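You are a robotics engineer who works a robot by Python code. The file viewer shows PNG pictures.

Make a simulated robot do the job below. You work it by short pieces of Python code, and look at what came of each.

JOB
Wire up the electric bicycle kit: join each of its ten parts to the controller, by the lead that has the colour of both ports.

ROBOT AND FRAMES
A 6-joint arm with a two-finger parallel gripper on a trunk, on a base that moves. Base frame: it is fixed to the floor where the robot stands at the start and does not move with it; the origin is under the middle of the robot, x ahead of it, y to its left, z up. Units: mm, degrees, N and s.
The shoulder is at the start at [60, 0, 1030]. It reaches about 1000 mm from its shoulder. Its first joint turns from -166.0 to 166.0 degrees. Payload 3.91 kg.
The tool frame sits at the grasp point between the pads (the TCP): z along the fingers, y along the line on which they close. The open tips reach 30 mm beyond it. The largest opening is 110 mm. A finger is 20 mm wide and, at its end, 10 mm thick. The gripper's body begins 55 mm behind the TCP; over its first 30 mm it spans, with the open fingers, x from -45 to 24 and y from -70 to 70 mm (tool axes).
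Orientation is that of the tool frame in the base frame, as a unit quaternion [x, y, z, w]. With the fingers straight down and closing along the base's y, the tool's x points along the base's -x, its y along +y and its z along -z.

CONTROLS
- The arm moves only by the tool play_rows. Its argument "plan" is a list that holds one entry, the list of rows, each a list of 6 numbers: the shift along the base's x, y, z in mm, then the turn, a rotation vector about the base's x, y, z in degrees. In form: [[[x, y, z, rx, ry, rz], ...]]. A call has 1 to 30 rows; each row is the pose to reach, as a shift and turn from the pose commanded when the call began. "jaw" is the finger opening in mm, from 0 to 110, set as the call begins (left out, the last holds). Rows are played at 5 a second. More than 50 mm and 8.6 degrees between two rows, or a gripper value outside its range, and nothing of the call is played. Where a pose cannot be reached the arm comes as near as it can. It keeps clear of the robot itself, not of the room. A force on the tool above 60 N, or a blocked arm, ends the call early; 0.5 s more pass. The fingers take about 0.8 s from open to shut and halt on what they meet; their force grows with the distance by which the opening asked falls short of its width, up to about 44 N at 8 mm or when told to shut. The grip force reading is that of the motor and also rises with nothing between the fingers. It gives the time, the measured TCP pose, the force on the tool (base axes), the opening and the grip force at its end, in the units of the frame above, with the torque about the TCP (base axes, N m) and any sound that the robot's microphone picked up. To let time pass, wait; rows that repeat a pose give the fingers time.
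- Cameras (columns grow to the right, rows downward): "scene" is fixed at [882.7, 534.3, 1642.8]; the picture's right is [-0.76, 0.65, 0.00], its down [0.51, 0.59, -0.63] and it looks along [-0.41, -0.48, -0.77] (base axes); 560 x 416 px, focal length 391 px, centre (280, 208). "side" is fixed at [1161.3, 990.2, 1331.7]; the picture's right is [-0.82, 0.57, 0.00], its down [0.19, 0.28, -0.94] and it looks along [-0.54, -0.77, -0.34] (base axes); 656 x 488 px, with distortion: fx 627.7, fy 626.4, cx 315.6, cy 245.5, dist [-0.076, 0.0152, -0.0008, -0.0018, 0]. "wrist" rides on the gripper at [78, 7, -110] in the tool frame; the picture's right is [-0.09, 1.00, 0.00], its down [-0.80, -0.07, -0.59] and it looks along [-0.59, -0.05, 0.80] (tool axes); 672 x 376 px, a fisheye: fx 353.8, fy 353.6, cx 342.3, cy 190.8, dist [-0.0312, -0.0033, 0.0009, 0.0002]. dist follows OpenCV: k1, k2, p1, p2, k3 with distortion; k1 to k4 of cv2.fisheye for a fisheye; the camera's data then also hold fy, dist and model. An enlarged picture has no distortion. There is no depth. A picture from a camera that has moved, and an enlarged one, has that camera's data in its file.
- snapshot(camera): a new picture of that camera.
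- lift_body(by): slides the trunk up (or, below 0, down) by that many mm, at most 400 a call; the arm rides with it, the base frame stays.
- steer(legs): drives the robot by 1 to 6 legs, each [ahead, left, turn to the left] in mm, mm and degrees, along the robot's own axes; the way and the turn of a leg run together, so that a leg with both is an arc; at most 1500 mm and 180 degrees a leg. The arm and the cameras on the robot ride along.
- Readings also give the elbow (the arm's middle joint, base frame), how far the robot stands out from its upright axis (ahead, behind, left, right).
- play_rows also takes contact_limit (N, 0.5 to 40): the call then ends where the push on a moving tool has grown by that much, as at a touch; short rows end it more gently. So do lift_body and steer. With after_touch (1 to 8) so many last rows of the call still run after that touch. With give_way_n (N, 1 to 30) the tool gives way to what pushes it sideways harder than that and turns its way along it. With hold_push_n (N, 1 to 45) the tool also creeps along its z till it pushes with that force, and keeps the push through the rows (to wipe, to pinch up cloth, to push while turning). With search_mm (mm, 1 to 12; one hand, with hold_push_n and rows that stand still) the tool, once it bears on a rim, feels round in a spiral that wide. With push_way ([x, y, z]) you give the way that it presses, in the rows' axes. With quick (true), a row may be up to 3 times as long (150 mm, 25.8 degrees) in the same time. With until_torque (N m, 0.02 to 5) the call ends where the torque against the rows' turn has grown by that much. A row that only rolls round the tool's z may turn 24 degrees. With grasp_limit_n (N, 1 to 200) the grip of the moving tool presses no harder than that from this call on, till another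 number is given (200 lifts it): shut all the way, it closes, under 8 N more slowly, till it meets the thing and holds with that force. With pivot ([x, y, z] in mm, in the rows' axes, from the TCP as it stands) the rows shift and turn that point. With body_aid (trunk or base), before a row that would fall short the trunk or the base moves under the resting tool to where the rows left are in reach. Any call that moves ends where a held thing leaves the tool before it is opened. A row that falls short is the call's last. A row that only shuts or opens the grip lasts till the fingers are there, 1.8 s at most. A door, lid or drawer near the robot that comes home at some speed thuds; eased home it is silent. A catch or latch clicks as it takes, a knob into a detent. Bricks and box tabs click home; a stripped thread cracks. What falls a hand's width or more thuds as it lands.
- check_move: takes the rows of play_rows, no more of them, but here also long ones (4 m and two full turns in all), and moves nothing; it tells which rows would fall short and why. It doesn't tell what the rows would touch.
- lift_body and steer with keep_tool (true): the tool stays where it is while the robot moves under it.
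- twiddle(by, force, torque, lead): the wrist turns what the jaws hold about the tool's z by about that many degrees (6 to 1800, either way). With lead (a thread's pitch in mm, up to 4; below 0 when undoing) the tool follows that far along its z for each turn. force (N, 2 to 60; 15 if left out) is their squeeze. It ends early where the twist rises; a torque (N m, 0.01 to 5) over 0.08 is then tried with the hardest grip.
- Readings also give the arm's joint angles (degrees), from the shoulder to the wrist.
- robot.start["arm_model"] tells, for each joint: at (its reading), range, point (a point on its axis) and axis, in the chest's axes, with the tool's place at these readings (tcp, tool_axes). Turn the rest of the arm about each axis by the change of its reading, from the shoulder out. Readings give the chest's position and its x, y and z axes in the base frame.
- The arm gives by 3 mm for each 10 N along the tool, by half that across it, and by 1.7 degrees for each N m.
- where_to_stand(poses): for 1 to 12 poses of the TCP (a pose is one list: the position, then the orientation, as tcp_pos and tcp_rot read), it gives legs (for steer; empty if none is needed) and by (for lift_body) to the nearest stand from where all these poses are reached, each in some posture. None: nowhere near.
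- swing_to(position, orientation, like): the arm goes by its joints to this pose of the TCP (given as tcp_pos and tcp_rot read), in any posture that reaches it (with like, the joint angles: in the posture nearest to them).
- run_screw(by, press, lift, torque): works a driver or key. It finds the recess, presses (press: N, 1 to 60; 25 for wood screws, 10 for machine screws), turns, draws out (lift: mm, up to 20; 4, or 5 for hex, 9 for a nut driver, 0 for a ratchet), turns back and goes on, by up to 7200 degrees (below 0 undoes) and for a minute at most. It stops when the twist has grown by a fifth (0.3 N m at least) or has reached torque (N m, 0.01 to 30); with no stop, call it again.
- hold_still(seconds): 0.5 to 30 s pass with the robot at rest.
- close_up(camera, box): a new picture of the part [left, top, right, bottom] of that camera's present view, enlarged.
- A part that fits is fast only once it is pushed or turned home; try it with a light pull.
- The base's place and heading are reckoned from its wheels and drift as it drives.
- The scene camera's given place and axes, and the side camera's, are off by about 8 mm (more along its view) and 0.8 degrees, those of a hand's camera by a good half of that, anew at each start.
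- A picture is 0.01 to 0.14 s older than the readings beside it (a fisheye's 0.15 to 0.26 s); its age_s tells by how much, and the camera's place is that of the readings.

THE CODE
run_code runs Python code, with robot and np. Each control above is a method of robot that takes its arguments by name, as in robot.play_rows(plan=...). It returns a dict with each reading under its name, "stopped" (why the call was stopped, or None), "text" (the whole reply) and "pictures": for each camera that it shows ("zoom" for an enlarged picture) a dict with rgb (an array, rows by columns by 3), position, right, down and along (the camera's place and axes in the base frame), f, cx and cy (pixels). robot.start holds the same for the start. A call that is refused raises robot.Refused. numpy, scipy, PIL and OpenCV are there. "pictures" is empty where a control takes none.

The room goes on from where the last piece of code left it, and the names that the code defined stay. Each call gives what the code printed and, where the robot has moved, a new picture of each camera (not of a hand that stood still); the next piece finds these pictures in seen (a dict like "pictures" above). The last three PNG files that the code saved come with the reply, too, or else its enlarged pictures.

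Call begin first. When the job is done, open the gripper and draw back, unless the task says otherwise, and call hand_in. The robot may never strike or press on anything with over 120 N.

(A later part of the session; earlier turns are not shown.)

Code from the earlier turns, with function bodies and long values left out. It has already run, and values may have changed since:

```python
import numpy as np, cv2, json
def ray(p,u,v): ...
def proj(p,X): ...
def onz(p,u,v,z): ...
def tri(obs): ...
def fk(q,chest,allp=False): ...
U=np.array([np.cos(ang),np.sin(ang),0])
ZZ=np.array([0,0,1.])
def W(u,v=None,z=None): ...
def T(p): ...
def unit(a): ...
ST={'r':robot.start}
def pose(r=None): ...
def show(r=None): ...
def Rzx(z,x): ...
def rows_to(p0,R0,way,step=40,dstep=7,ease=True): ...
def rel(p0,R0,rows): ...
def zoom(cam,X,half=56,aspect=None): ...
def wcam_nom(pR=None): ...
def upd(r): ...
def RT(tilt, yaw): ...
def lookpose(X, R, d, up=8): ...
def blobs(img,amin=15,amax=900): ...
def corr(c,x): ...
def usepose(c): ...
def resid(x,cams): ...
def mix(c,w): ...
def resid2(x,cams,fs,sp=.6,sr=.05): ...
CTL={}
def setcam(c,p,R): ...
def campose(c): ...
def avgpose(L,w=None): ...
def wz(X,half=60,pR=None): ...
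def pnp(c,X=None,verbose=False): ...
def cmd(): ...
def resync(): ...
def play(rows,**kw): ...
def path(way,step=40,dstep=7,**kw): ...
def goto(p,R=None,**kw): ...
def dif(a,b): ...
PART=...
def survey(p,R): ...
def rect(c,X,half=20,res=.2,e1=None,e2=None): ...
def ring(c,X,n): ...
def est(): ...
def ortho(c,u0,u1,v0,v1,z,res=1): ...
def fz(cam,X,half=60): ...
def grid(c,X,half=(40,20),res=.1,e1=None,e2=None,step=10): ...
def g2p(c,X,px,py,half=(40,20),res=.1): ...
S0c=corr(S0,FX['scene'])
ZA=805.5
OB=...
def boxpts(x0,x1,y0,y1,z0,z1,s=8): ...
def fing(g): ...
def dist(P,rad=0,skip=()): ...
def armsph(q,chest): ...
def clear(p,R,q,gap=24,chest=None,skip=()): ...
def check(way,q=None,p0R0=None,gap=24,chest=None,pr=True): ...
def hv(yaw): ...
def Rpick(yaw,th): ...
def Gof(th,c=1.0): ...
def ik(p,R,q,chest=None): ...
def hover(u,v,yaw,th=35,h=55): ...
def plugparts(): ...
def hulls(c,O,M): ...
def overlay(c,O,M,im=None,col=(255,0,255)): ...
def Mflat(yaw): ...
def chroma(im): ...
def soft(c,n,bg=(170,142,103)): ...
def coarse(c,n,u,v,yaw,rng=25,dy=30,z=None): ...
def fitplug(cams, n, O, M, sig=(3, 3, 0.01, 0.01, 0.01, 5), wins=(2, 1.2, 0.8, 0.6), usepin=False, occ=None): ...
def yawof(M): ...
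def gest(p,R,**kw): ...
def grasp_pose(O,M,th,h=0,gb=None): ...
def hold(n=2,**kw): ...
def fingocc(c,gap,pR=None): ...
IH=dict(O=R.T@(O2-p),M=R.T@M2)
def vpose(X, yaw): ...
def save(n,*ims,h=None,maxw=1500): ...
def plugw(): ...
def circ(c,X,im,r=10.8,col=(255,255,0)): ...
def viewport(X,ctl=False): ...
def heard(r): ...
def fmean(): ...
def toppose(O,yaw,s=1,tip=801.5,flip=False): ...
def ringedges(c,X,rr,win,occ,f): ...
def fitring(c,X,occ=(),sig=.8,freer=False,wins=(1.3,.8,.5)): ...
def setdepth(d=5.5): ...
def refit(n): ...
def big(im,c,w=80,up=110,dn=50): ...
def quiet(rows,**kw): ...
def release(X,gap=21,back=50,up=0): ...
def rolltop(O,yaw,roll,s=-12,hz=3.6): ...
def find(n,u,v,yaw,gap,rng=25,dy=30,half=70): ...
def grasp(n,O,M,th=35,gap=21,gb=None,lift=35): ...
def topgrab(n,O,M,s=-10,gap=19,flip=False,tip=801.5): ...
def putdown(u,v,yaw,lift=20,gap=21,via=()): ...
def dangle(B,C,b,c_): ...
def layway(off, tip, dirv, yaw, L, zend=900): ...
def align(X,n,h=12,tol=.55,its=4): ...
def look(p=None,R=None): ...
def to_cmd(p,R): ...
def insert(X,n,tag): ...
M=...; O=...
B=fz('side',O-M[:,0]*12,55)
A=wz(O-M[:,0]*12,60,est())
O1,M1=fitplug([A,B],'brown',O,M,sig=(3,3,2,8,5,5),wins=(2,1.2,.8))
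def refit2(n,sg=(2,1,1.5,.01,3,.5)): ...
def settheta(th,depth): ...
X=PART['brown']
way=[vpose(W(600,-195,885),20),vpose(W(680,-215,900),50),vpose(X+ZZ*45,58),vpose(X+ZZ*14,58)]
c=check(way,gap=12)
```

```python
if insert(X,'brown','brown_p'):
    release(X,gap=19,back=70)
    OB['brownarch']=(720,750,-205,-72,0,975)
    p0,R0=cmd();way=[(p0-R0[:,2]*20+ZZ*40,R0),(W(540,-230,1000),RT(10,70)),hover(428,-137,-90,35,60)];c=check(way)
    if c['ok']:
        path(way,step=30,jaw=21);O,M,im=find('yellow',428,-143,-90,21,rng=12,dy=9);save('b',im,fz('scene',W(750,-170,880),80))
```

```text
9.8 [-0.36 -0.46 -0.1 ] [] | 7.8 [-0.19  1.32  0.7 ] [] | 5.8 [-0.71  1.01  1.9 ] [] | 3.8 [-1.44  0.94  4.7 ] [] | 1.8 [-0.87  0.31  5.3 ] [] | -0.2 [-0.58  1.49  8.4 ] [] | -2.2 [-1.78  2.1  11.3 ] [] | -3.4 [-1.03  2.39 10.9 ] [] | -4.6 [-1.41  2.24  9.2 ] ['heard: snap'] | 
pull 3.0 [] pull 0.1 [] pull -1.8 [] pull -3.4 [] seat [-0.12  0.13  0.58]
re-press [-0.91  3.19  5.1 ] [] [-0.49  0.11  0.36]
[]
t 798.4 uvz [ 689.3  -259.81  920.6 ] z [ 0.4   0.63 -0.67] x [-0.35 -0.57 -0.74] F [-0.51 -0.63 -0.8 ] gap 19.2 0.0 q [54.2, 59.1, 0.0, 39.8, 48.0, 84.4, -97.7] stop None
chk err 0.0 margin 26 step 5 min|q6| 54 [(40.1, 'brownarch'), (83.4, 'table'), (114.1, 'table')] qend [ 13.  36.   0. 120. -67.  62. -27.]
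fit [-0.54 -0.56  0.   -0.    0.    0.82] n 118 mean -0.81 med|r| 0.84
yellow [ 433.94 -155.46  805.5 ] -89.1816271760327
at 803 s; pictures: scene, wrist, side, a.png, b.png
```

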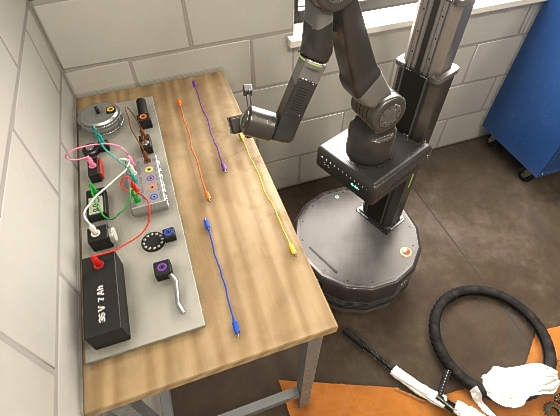

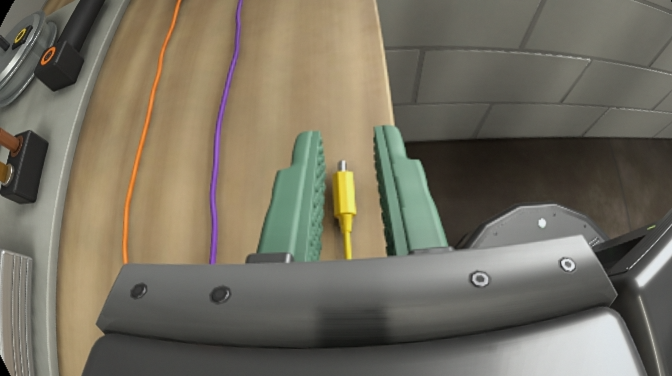

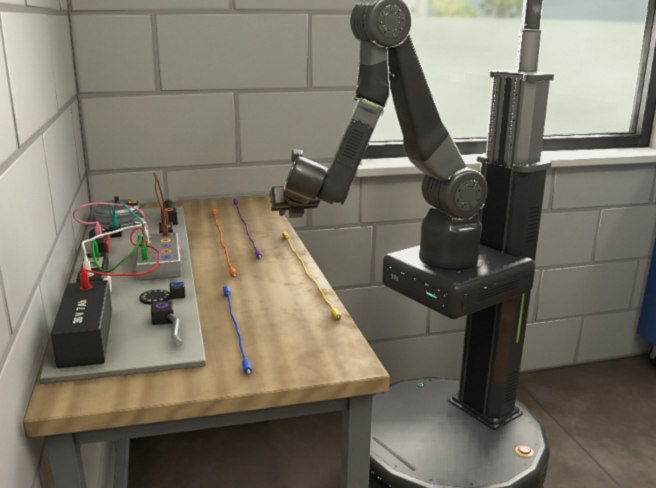

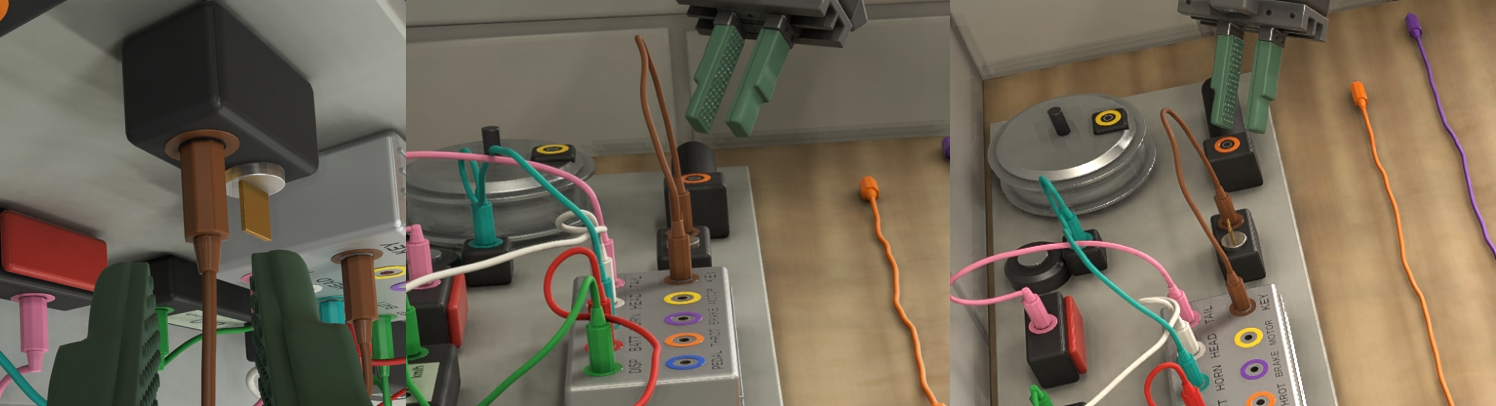

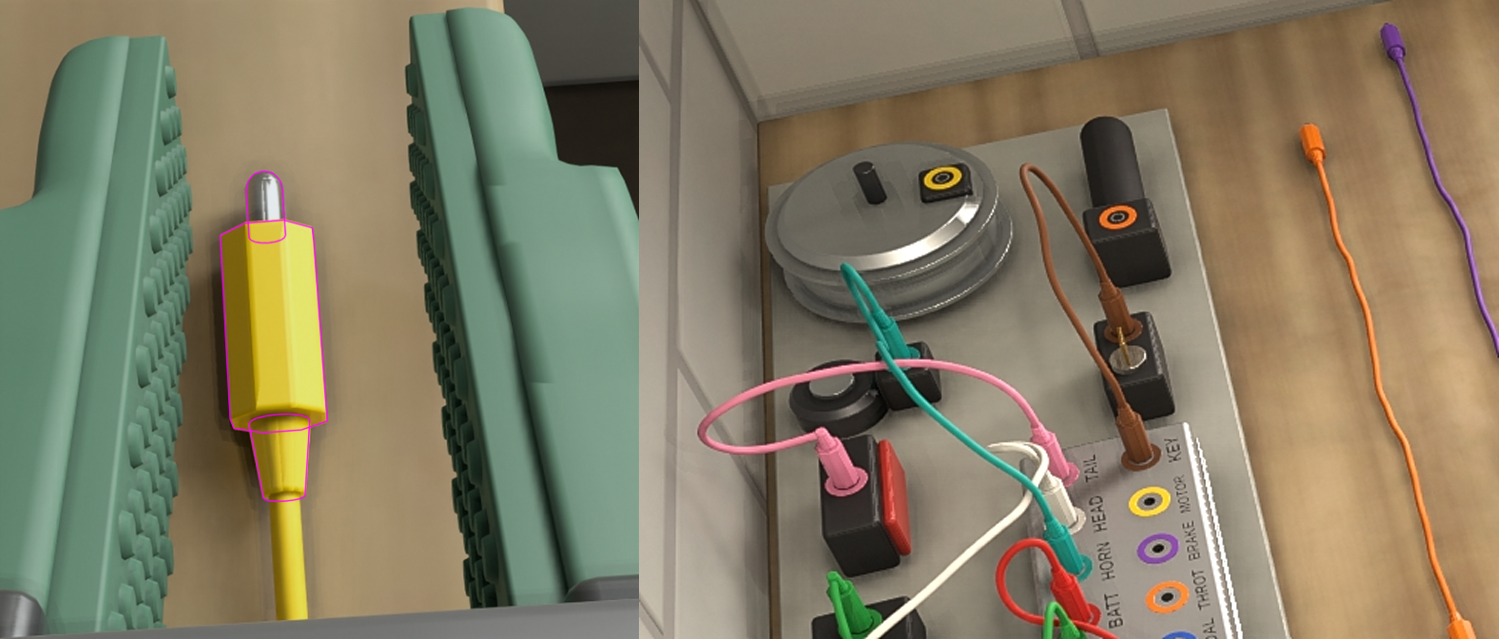

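```python
OB['brownarch']=(722,760,-205,-76,0,990)
if grasp('yellow',O,M):
    X=CTL['yellow']
    way=[vpose(W(470,-70,890),90),vpose(W(580,-85,900),55),vpose(W(675,-60,897),25),vpose(X+ZZ*36,10),vpose(X+ZZ*14,10)]
    c=check(way,gap=12)
    if c['ok']:
        path(way[:-1],step=16,dstep=6);show();path(way[-1:],step=7,contact_limit=4);show();align(X,'yellow')
```

```text
chk err 0.0 margin 32 step 3 min|q6| 58 [(1.0, 'table'), (23.4, 'table'), (54.2, 'table')] qend [ 15.  45.   0. 120. -74.  58. -18.]
fit [ 1.34 -0.64  0.   -0.    0.   -0.35] n 121 mean -0.48 med|r| 0.58
STOPPED stopped in row 6: the force on the tool changed by as much a
corner z 800.1 F [ 0.17 -0.15 -1.4 ]
fit [-0.58  0.43  1.31 -0.    0.    0.12] n 121 mean -0.08 med|r| 0.50
in hand before [ 4.53  0.26 39.38] [0.57 0.   0.82] depth 6.54
gap 10.9 44.2
t 810.6 uvz [ 433.34 -120.34  860.6 ] z [ 0.01 -0.82 -0.58] x [ 0.01 -0.58  0.82] F [-0.4   0.49 -0.3 ] gap 10.9 44.3 q [13.9, 39.9, 0.0, 119.4, -70.0, 59.8, -24.5] stop None
fit [-0.67 -0.26 -0.   -0.    0.   -0.31] n 36 mean 0.14 med|r| 0.31
IH [ 3.29  0.36 39.42] [0.57 0.01 0.82] depth 5.50
chk err 0.0 margin 33 step 9 min|q6| 28 [(5.8, 'brownarch'), (9.5, 'brownarch'), (40.3, 'brownarch')] qend [ 24.  43.   0.  75.  15.  28. -23.]
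t 818.0 uvz [711.53 -47.51 921.9 ] z [ 0.57  0.1  -0.82] x [-0.8  -0.15 -0.57] F [-0.37 -0.14  0.  ] gap 10.9 44.1 q [23.9, 41.3, 0.0, 74.4, 14.4, 30.7, -23.2] stop None
t 819.3 uvz [712.59 -46.35 900.5 ] z [ 0.56  0.1  -0.82] x [-0.81 -0.15 -0.57] F [-0.21 -0.29 -0.3 ] gap 10.9 44.0 q [23.9, 43.0, 0.0, 75.3, 15.6, 28.2, -24.6] stop None
ring shift [ 0.15 -0.03 -0.07] bias [-0.04 -0.    0.  ] n 160 med 0.31
err [ 0.26 -0.21 13.83] axis [-0.  0. -1.]
at 820 s; pictures: scene, wrist, side, a.png
```

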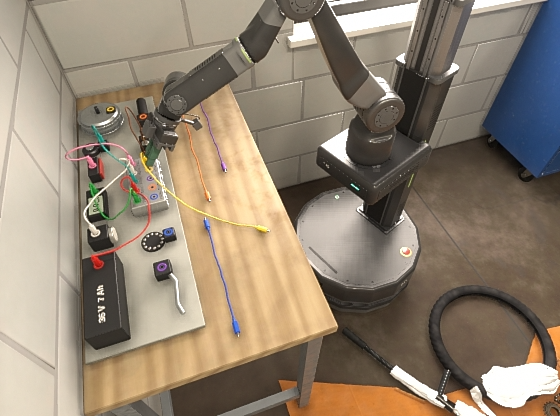

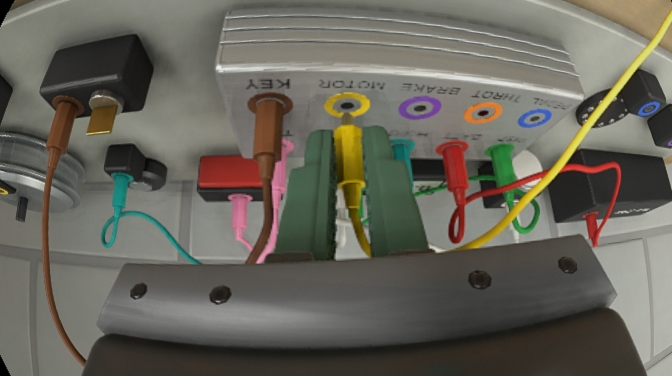

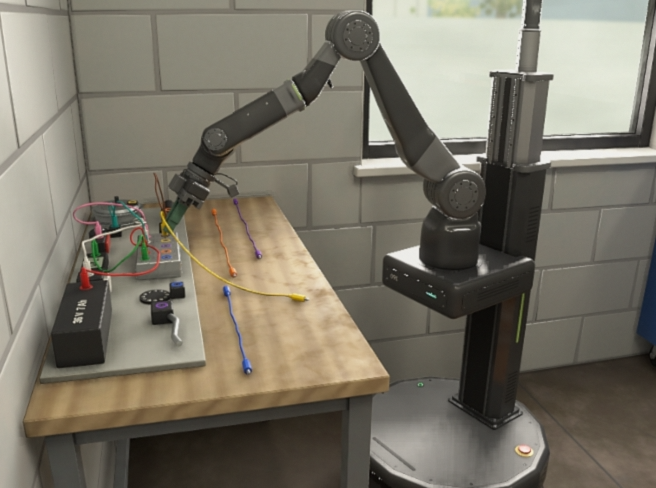

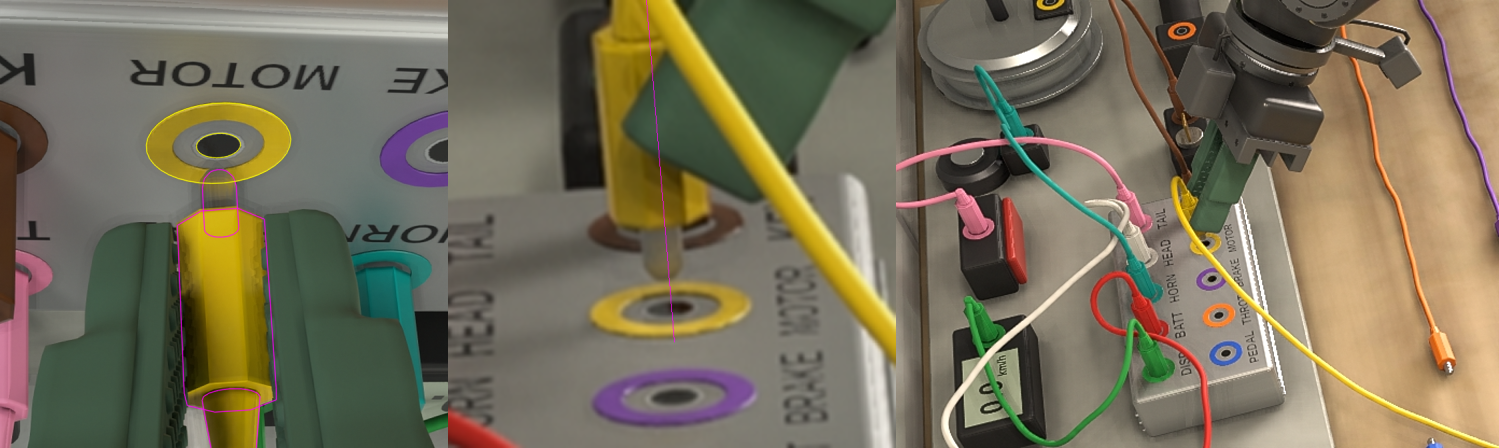

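```python
p0,R0=cmd();quiet([(p0-U*.5,R0)])
if insert(X,'yellow','yellow_c'):
    release(X,gap=19,back=60)
    a=T(onz(S0c,270,231,ZA));b=T(onz(S0c,255,228,ZA));yw=np.degrees(np.arctan2(*(a-b)[[1,0]]));m=(a+b)/2;print(a,b,yw)
    p0,R0=cmd();way=[(p0-R0[:,2]*20+ZZ*40,R0),(W(m[0]+20,m[1]-15,960),Rpick(yw,90))];c=check(way)
    if c['ok']:
        path(way,step=30,jaw=21);O,M,im=find('yellow',m[0],m[1],yw,21,rng=12,dy=24);save('b',im)
        for th in(35,38,41): check([grasp_pose(O,M,th,50),grasp_pose(O,M,th,0)])
```

```text
11.8 [ 0.29 -0.75 -0.1 ] [] | 9.8 [-0.45 -0.5   0.1 ] [] | 7.8 [0.14 1.02 2.  ] [] | 5.8 [0.49 2.33 3.3 ] [] | 3.8 [-0.64  2.76  3.9 ] [] | 1.8 [-0.88  2.55  6.5 ] [] | -0.2 [-0.16  2.62  8.1 ] [] | -2.2 [-0.81  2.37 11.7 ] [] | -3.4 [-1.64  3.12 11.3 ] [] | -4.6 [-0.64  2.76  9.1 ] ['heard: snap'] | 
pull 4.1 [] pull 1.3 [] pull -0.1 [] pull -0.4 [] pull -1.6 [] pull -3.5 [] seat [ 0.93 -1.14  1.52]
re-press [-0.36  2.86  3.7 ] [] [-0.33  0.44  1.  ]
[]
t 839.0 uvz [677.08 -53.26 933.7 ] z [ 0.56  0.1  -0.82] x [-0.81 -0.15 -0.57] F [-0.72  0.47 -0.4 ] gap 19.2 0.1 q [24.8, 36.7, 0.0, 79.8, 15.5, 30.1, -25.1] stop None
[462.54 243.3  805.5 ] [497.22 220.89 805.5 ] 147.12240131553693
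chk err 0.0 margin 48 step 8 min|q6| 30 [(21.0, 'brownarch'), (53.7, 'brownarch'), (93.1, 'brownarch')] qend [-10.  29.   0.  83.  -0.  67.  65.]
fit [-1.41 -1.13 -0.   -0.   -0.   -3.83] n 64 mean 0.29 med|r| 2.32
yellow [475.29 242.5  805.5 ] 131.2931405552175
chk err 0.0 margin 23 step 4 min|q6| 68 [(1.0, 'table'), (23.4, 'table'), (54.1, 'table')] qend [ 9. 55.  0. 72. 45. 89. 44.]
chk err 0.0 margin 25 step 4 min|q6| 68 [(1.0, 'table'), (28.2, 'table'), (60.3, 'table')] qend [ 9. 54.  0. 73. 44. 86. 45.]
chk err 0.0 margin 27 step 4 min|q6| 68 [(1.0, 'table'), (33.0, 'table'), (66.2, 'table')] qend [ 8. 52.  0. 74. 42. 84. 46.]
at 842 s; pictures: scene, wrist, side, a.png, b.png
```

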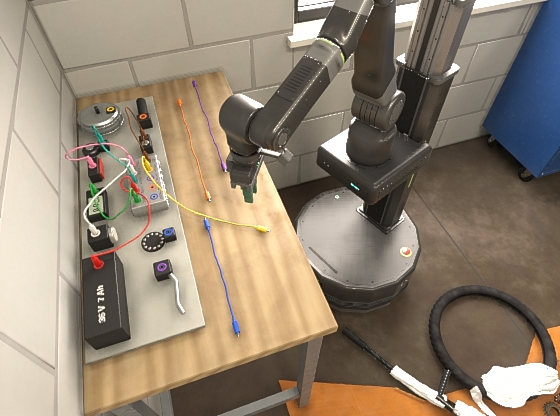

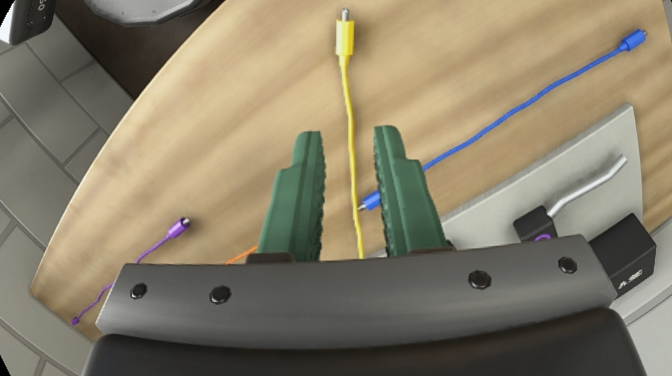

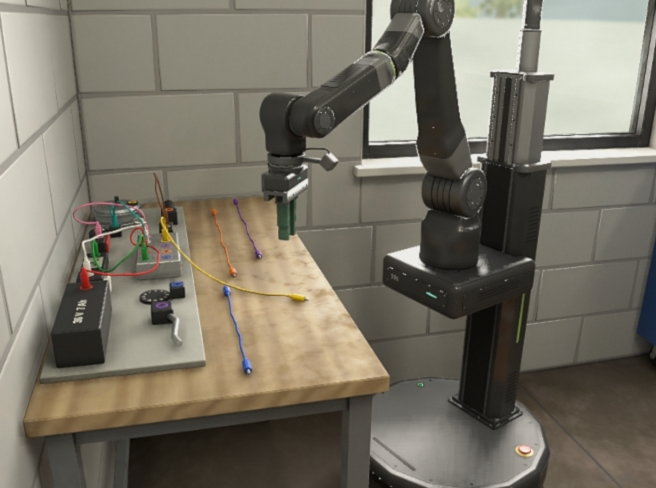

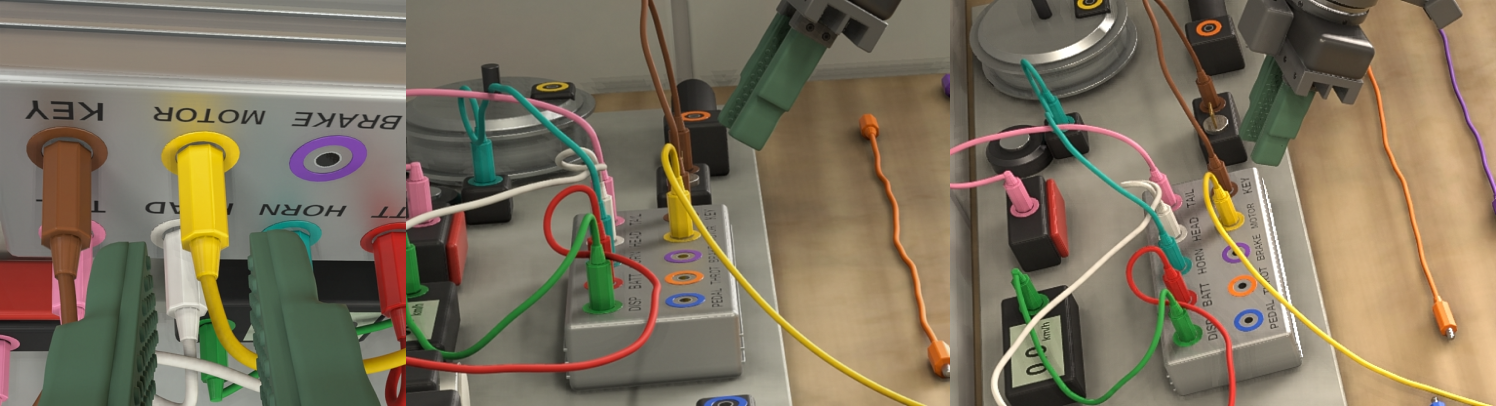

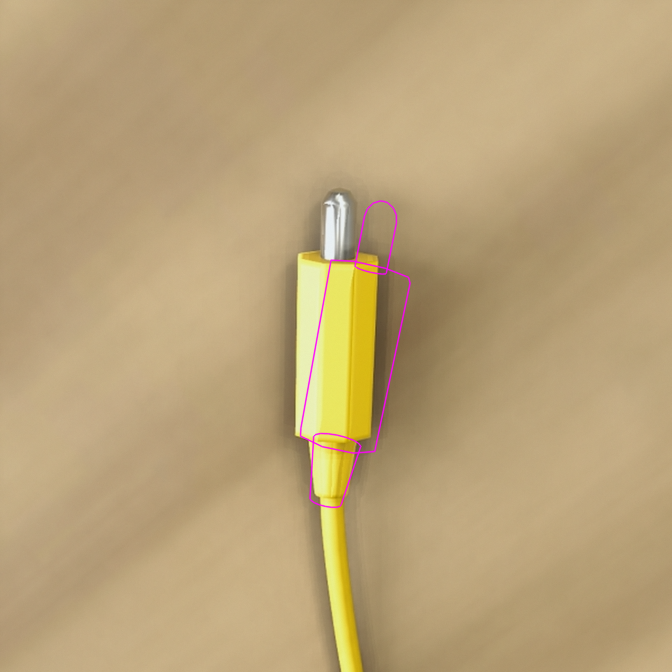

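```python
def manual(A,n,tip,tail):
    a=onz(A,*tip,ZA);b=onz(A,*tail,ZA);d=T(a-b);M=Mflat(np.degrees(np.arctan2(d[1],d[0])));O=(a+b)/2+M[:,0]*13.35
    O,M=fitplug([A],n,O,M);print(T(O),yawof(M),'len',np.linalg.norm(a-b));return O,M
def refind(n,O,M,gap=21):
    upd(robot.hold_still(seconds=.5));look();A=wz(O-M[:,0]*12,70,est());O,M=fitplug([A],n,O,M,wins=(2.5,1.5,1,.6),occ=[fingocc(A,gap)]);print(T(O),yawof(M));return O,M,overlay(A,O,M)
A=wz(W(m[0],m[1],ZA),70,est());O,M=manual(A,'yellow',(338,188),(330,497))
way=[grasp_pose(O,M,35,50)];c=check(way+[grasp_pose(O,M,35,0)])
if c['ok']:
    path(way,step=25);O,M,im=refind('yellow',O,M);save('b',im);grasp('yellow',O,M)
```

```text
fit [ 0.38 -0.33  0.    0.    0.   -0.5 ] n 136 mean -0.46 med|r| 0.67
[470.8  239.65 805.5 ] 140.6253400104219 len 45.887432993091174
chk err 0.0 margin 17 step 4 min|q6| 68 [(1.0, 'table'), (23.4, 'table'), (54.1, 'table')] qend [ 7. 57.  0. 68. 41. 94. 41.]
fit [1.07 0.14 0.   0.   0.   0.06] n 120 mean -0.70 med|r| 0.58
[469.88 240.23 805.5 ] 140.6885892519575
chk err 0.1 margin 17 step 2 min|q6| 94 [(0.7, 'table'), (22.8, 'table'), (53.4, 'table')] qend [ 7. 57.  0. 68. 41. 94. 41.]
fit [ 0.31 -0.32  0.    0.    0.    0.08] n 120 mean -0.69 med|r| 0.44
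STOPPED stopped in row 7: the force on the tool changed by as much a
corner z 801.0 F [-0.6  -0.12  0.1 ]
fit [-1.45  0.3   2.41  0.    0.   -0.13] n 120 mean -0.11 med|r| 0.45
in hand before [ 4.12 -0.59 38.37] [0.57 0.   0.82] depth 6.78
gap 11.2 44.3
t 852.2 uvz [498.68 218.09 862.5 ] z [-0.63  0.52 -0.57] x [-0.45  0.36  0.82] F [ 0.39  0.37 -0.2 ] gap 11.2 43.9 q [7.4, 53.5, 0.0, 67.8, 41.4, 97.0, 43.1] stop None
fit [ 1.46  0.11 -0.   -0.   -0.    0.43] n 36 mean 0.47 med|r| 0.44
IH [ 3.9  -0.01 40.31] [ 0.57 -0.01  0.82] depth 5.50
at 852 s; pictures: scene, wrist, side, b.png, a.png
```

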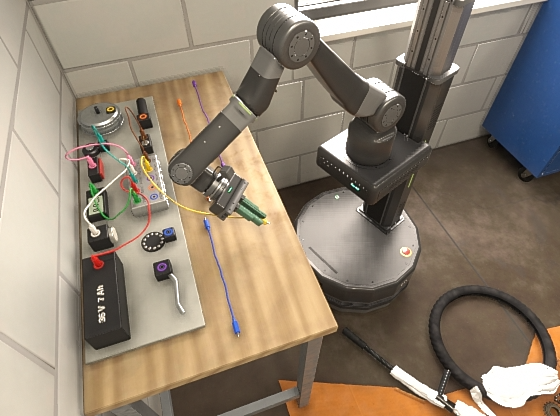

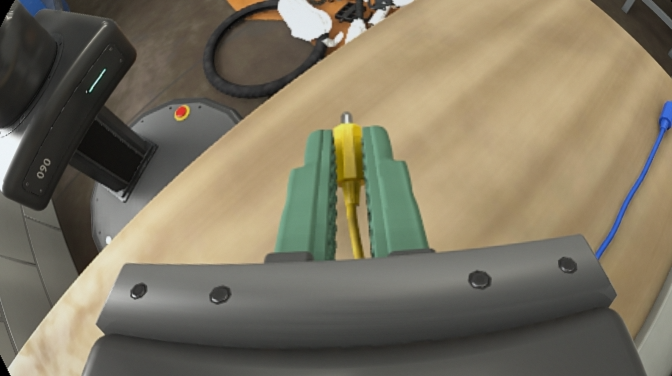

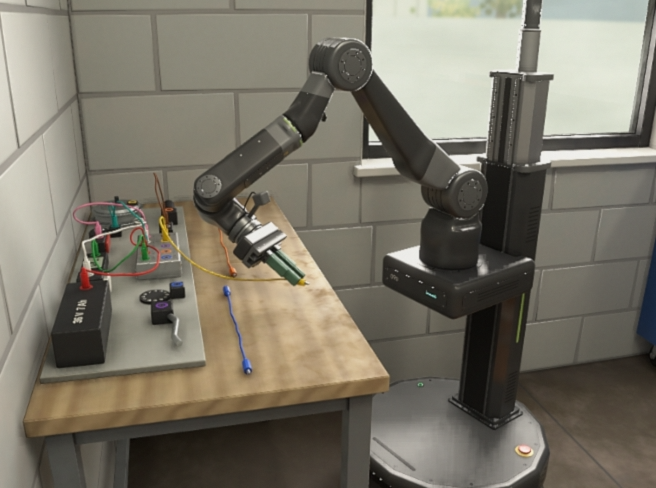

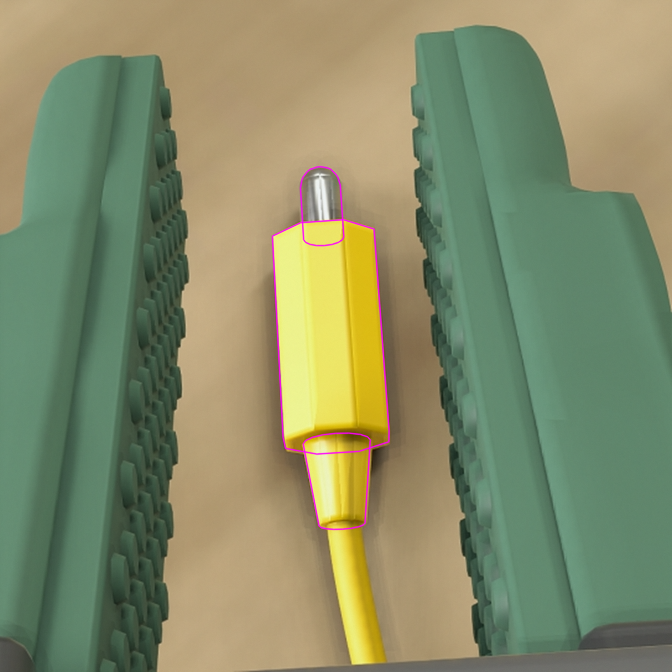

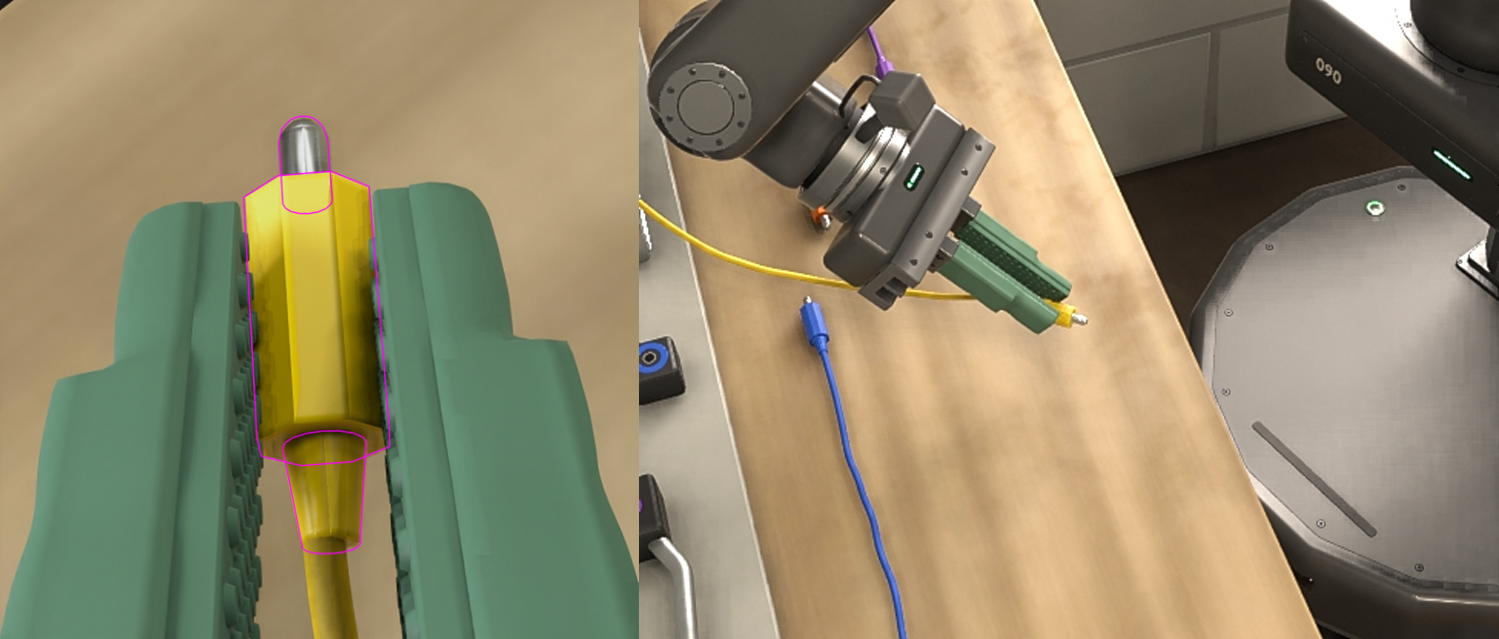

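```python
X=PART['yellow']
way=[vpose(W(570,160,950),-40),vpose(W(680,70,1080),-20),vpose(W(765,-10,1135),-8),vpose(W(808,-150,1095),-3),vpose(W(815,-280,1005),2),vpose(X+ZZ*50,5),vpose(X+ZZ*14,5)]
c=check(way,gap=12)
if c['ok']:
    path(way[:3],step=16,dstep=6);show();B=fz('side',W(760,-50,1000),150);path(way[3:-1],step=14,contact_limit=3.5);show();save('b',B,fz('scene',W(780,-190,900),80))
    if not ST['r']['stopped']: path(way[-1:],step=7,contact_limit=4);show();align(X,'yellow')
```

```text
chk err 0.0 margin 18 step 5 min|q6| 53 [(22.5, 'motor'), (58.2, 'brownarch'), (102.3, 'table')] qend [ 48.  66.   0.  27.  21.  58. -39.]
t 860.7 uvz [ 747.15   -8.81 1168.8 ] z [ 0.56 -0.08 -0.82] x [-0.81  0.12 -0.57] F [ 0.53 -0.54 -0.4 ] gap 11.2 44.0 q [16.0, 35.3, 0.0, 46.9, -8.3, 64.0, 14.9] stop None
t 879.2 uvz [ 794.67 -354.2   944.1 ] z [ 0.57  0.05 -0.82] x [-0.82 -0.06 -0.57] F [-0.23 -1.06  0.  ] gap 11.2 44.1 q [48.2, 64.3, 0.0, 24.7, 20.0, 61.9, -36.4] stop None
t 881.1 uvz [ 794.23 -355.01  908.8 ] z [ 0.57  0.05 -0.82] x [-0.82 -0.06 -0.57] F [-0.44  0.58 -0.1 ] gap 11.2 44.1 q [48.3, 65.8, 0.0, 27.1, 20.8, 58.3, -38.0] stop None
ring shift [-0.97 -0.47 -0.86] bias [ 0.14 -0.    0.  ] n 160 med 0.27
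err [ 2.53 -0.89 12.19] axis [-0. -0. -1.]
ring shift [-1.23  0.42 -0.1 ] bias [0.14 0.   0.  ] n 156 med 0.25
err [ 0.87 -0.47 11.88] axis [-0. -0. -1.]
ring shift [-1.7  -0.07  0.6 ] bias [0.13 0.   0.  ] n 154 med 0.26
err [ 0.22 -0.38 11.48] axis [-0. -0. -1.]
at 884 s; pictures: scene, wrist, side, b.png, a.png
```

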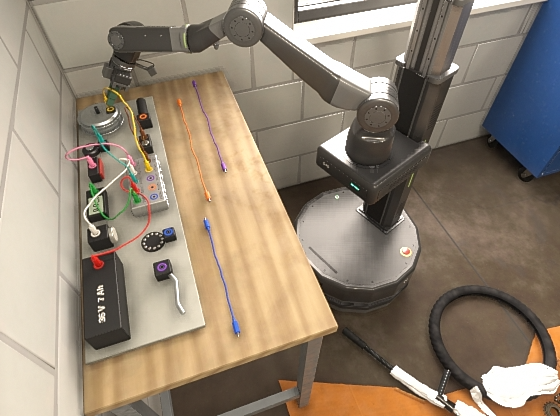

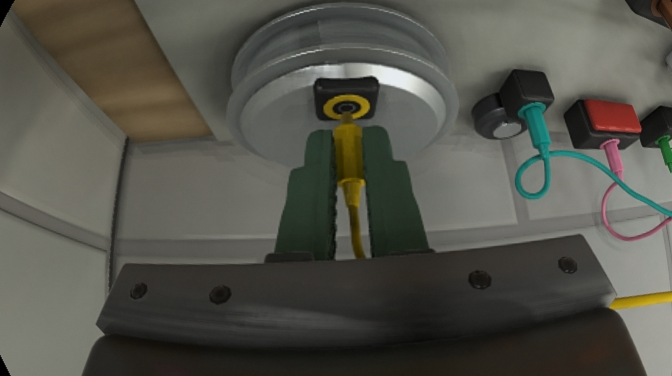

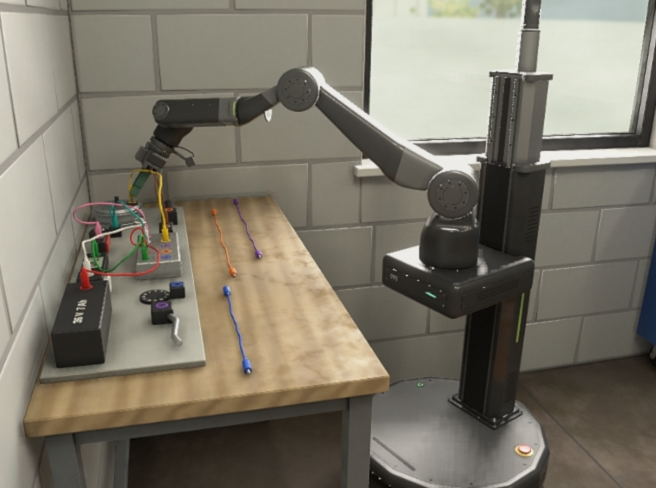

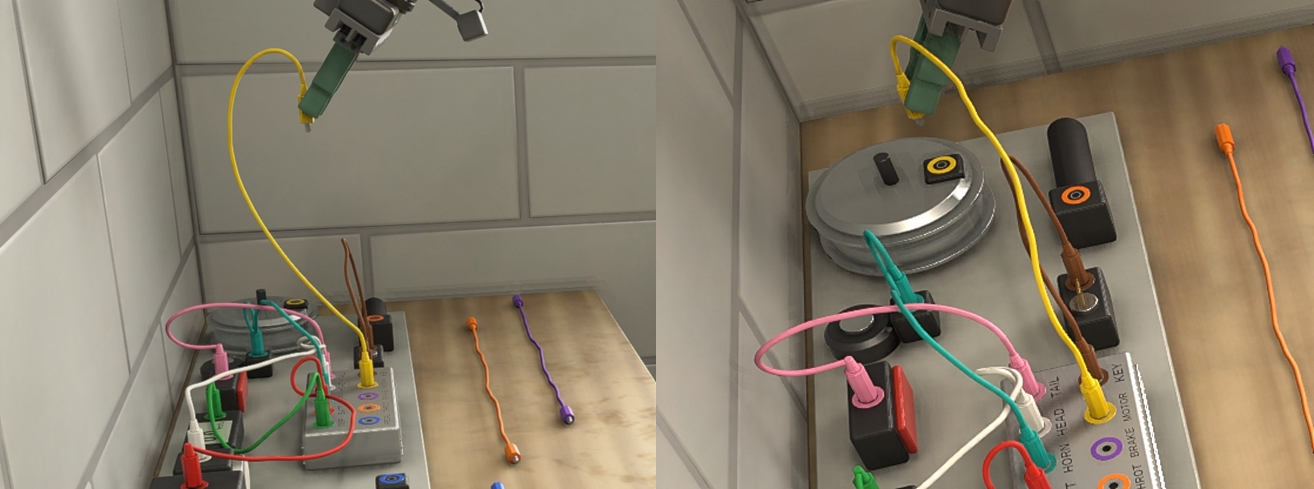

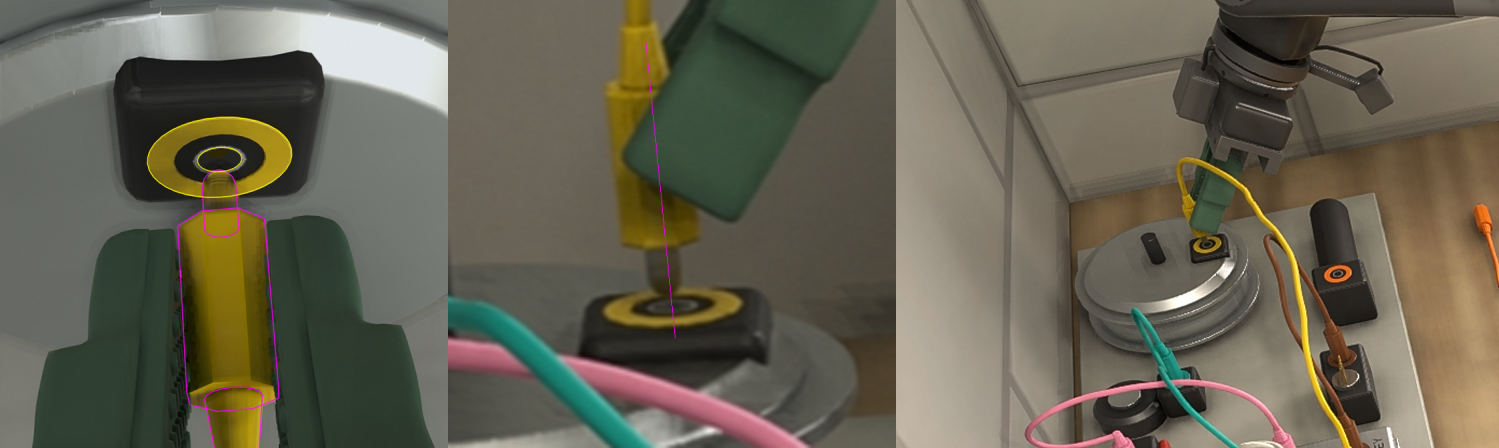

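```python
p0,R0=cmd();quiet([(p0-U*.5,R0)])
if insert(X,'yellow','yellow_p'):
    release(X,gap=21,back=80,up=15)
    OB['yelarch']=(720,815,-355,-40,0,985)
    p0,R0=cmd();way=[(p0-R0[:,2]*50+ZZ*30,R0),(W(560,-250,1060),RT(10,30)),(W(560,100,1000),RT(0,80)),hover(617,174,-90,35,60)];c=check(way)
    if c['ok']:
        path(way,step=30,jaw=21);O,M,im=find('blue',617,168,-90,21,rng=12,dy=12);save('b',im,fz('scene',W(750,-170,880),80))
        for th in(35,38,41): check([grasp_pose(O,M,th,50),grasp_pose(O,M,th,0)])
```

```text
9.5 [ 0.12 -0.6  -0.5 ] [] | 7.5 [-0.38 -0.68  0.4 ] [] | 5.5 [ 1.73 -3.62  3.  ] [] | 3.5 [-1.81 -0.59  4.4 ] [] | 1.5 [-0.81 -0.96  6.1 ] [] | -0.5 [-0.05  0.41  8.5 ] [] | -2.5 [-0.84 -0.33 10.5 ] [] | -3.7 [-0.93 -0.36 10.9 ] [] | -4.9 [-1.22 -1.01  8.5 ] ['heard: snap'] | 
pull 1.7 [] pull 0.7 [] pull 1.1 [] pull -1.0 [] pull -2.6 [] seat [-1.78  0.73  1.14]
re-press [2.84 0.14 3.  ] [] [-1.78 -0.38  0.7 ]
[]
t 902.2 uvz [ 746.68 -358.23  976.2 ] z [ 0.57  0.05 -0.82] x [-0.82 -0.06 -0.58] F [-0.48  0.14 -0.9 ] gap 21.3 0.1 q [50.4, 56.4, 0.0, 35.1, 21.8, 60.3, -39.9] stop None
chk err 0.0 margin 20 step 4 min|q6| 60 [(-19.0, 'yelarch'), (54.2, 'yelarch'), (82.0, 'yelarch')] qend [-14.  61.   0.  62. -42.  95. -43.]
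fit [-1.4   0.61  0.   -0.    0.    1.12] n 120 mean -0.53 med|r| 0.73
blue [616.61 152.4  805.5 ] -88.884925806301
chk err 0.0 margin 20 step 2 min|q6| 90 [(1.0, 'table'), (23.4, 'table'), (54.1, 'table')] qend [-14.  65.   0.  64. -43.  90. -40.]
chk err 0.0 margin 20 step 3 min|q6| 88 [(1.0, 'table'), (28.2, 'table'), (60.3, 'table')] qend [-14.  64.   0.  64. -41.  88. -41.]
chk err 0.0 margin 20 step 3 min|q6| 86 [(1.0, 'table'), (33.0, 'table'), (66.2, 'table')] qend [-13.  63.   0.  65. -39.  86. -41.]
at 909 s; pictures: scene, wrist, side, a.png, b.png
```

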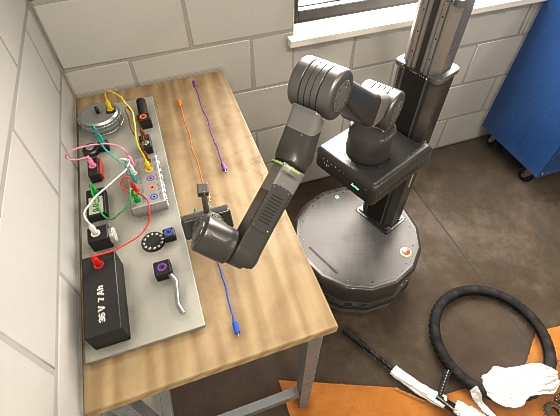

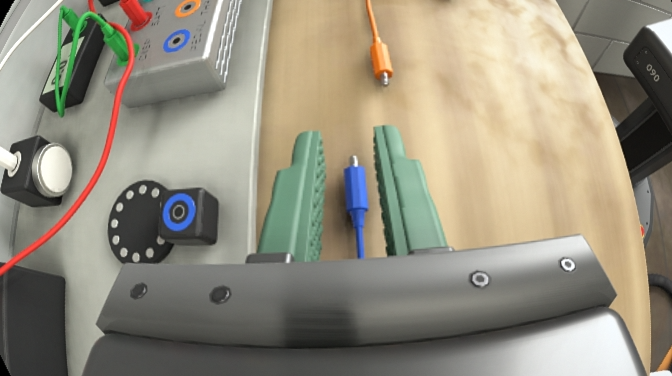

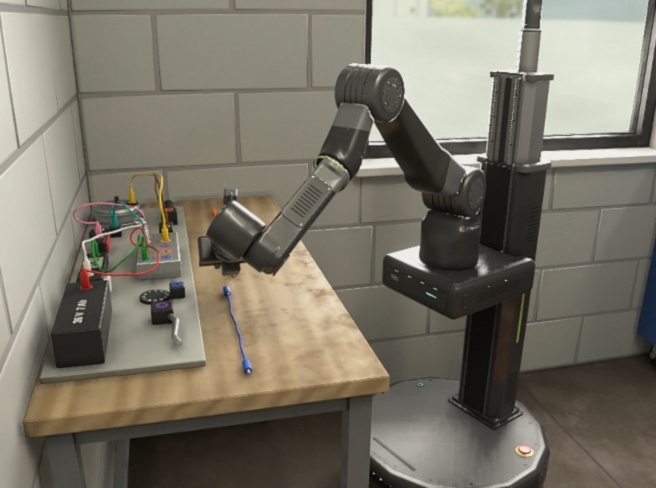

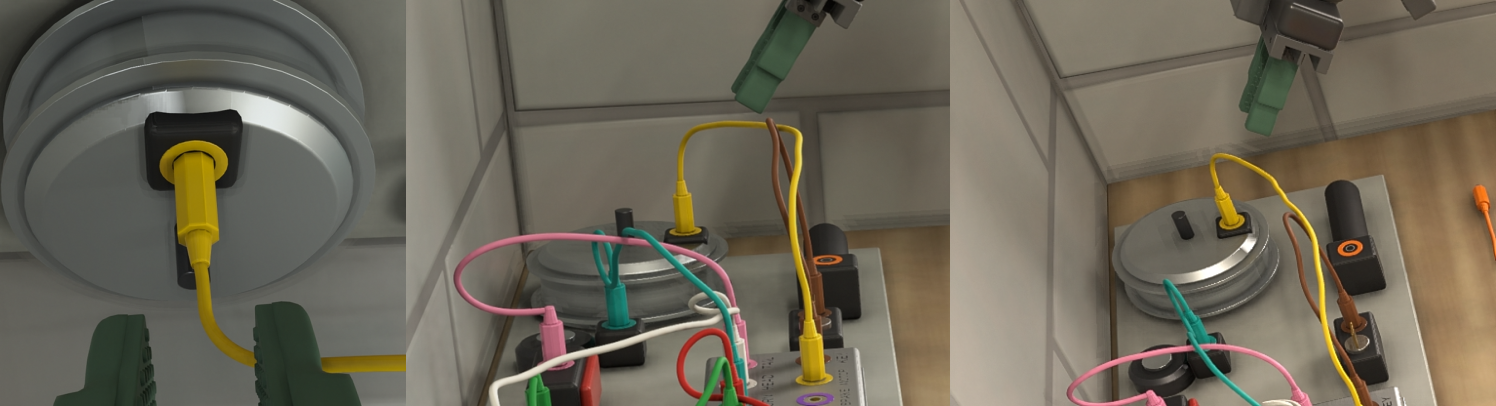

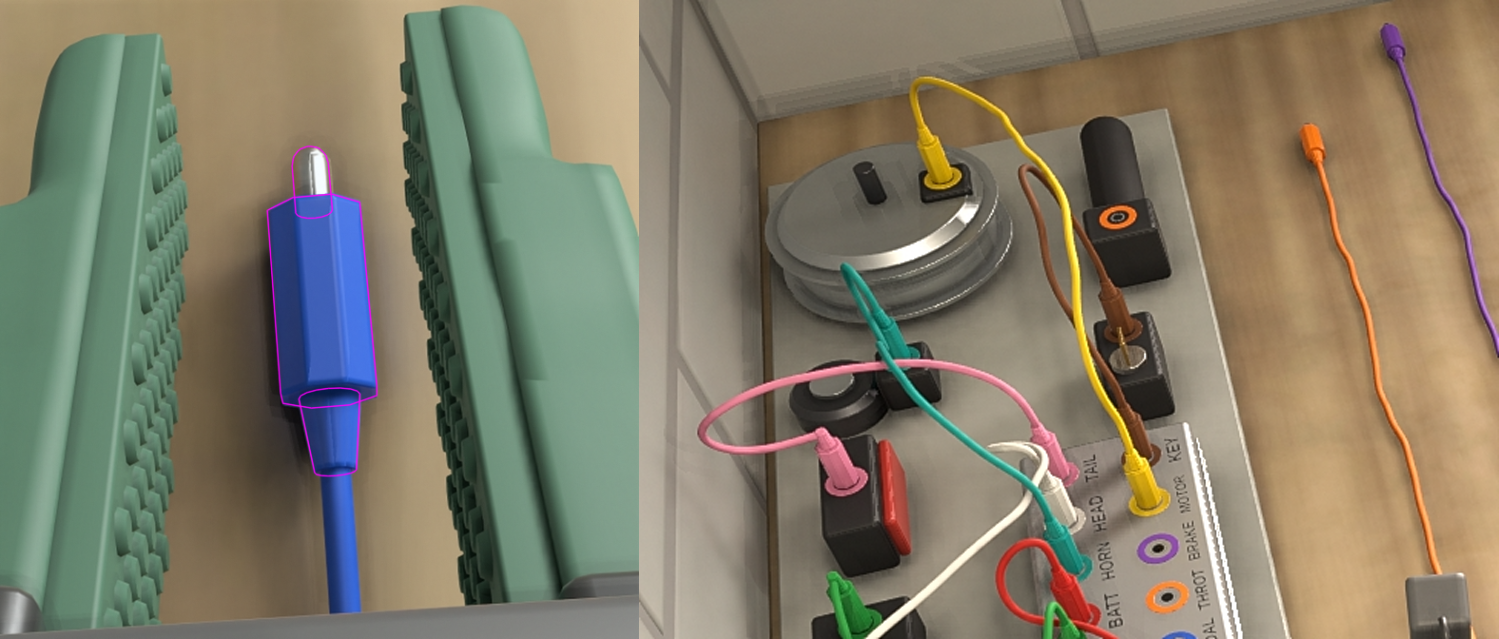

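```python
OB['yelarch']=(712,815,-355,-40,0,985)
if grasp('blue',O,M):
    X=CTL['blue']
    way=[vpose(W(585,130,880),90),vpose(W(555,-5,880),80),vpose(W(620,-5,888),55),vpose(W(690,25,886),35),vpose(X+ZZ*30,22),vpose(X+ZZ*14,22)]
    c=check(way,gap=12)
    if c['ok']:
        path(way[:-1],step=16,dstep=6);show();path(way[-1:],step=7,contact_limit=4);show();align(X,'blue')
```

```text
chk err 0.1 margin 20 step 2 min|q6| 90 [(2.2, 'table'), (24.5, 'table'), (55.3, 'table')] qend [-14.  65.   0.  64. -43.  90. -40.]
fit [-0.17 -0.1   0.   -0.    0.   -0.2 ] n 120 mean -0.41 med|r| 0.43
STOPPED stopped in row 7: the force on the tool changed by as much a
corner z 799.9 F [-0.35  0.08 -0.3 ]
fit [-1.98  1.07  1.21 -0.   -0.    0.19] n 121 mean 0.06 med|r| 0.47
in hand before [ 3.62 -0.04 38.64] [0.57 0.   0.82] depth 6.27
gap 11.1 44.4
t 917.7 uvz [615.24 187.47 860.5 ] z [ 0.01 -0.82 -0.58] x [ 0.01 -0.58  0.82] F [ 0.13 -0.06 -0.3 ] gap 11.1 44.3 q [-14.0, 62.2, 0.0, 63.4, -42.4, 92.2, -42.3] stop None
fit [ 1.16 -0.06 -0.   -0.   -0.    0.11] n 36 mean 0.57 med|r| 0.73
IH [ 3.65  0.16 40.02] [ 0.57 -0.    0.82] depth 5.50
chk err 0.0 margin 23 step 8 min|q6| 30 [(18.4, 'ctl'), (1.5, 'yelarch'), (53.9, 'yelarch')] qend [ 16.  43.   0.  75.  19.  30. -30.]
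at 918 s; pictures: scene, wrist, side, a.png
```

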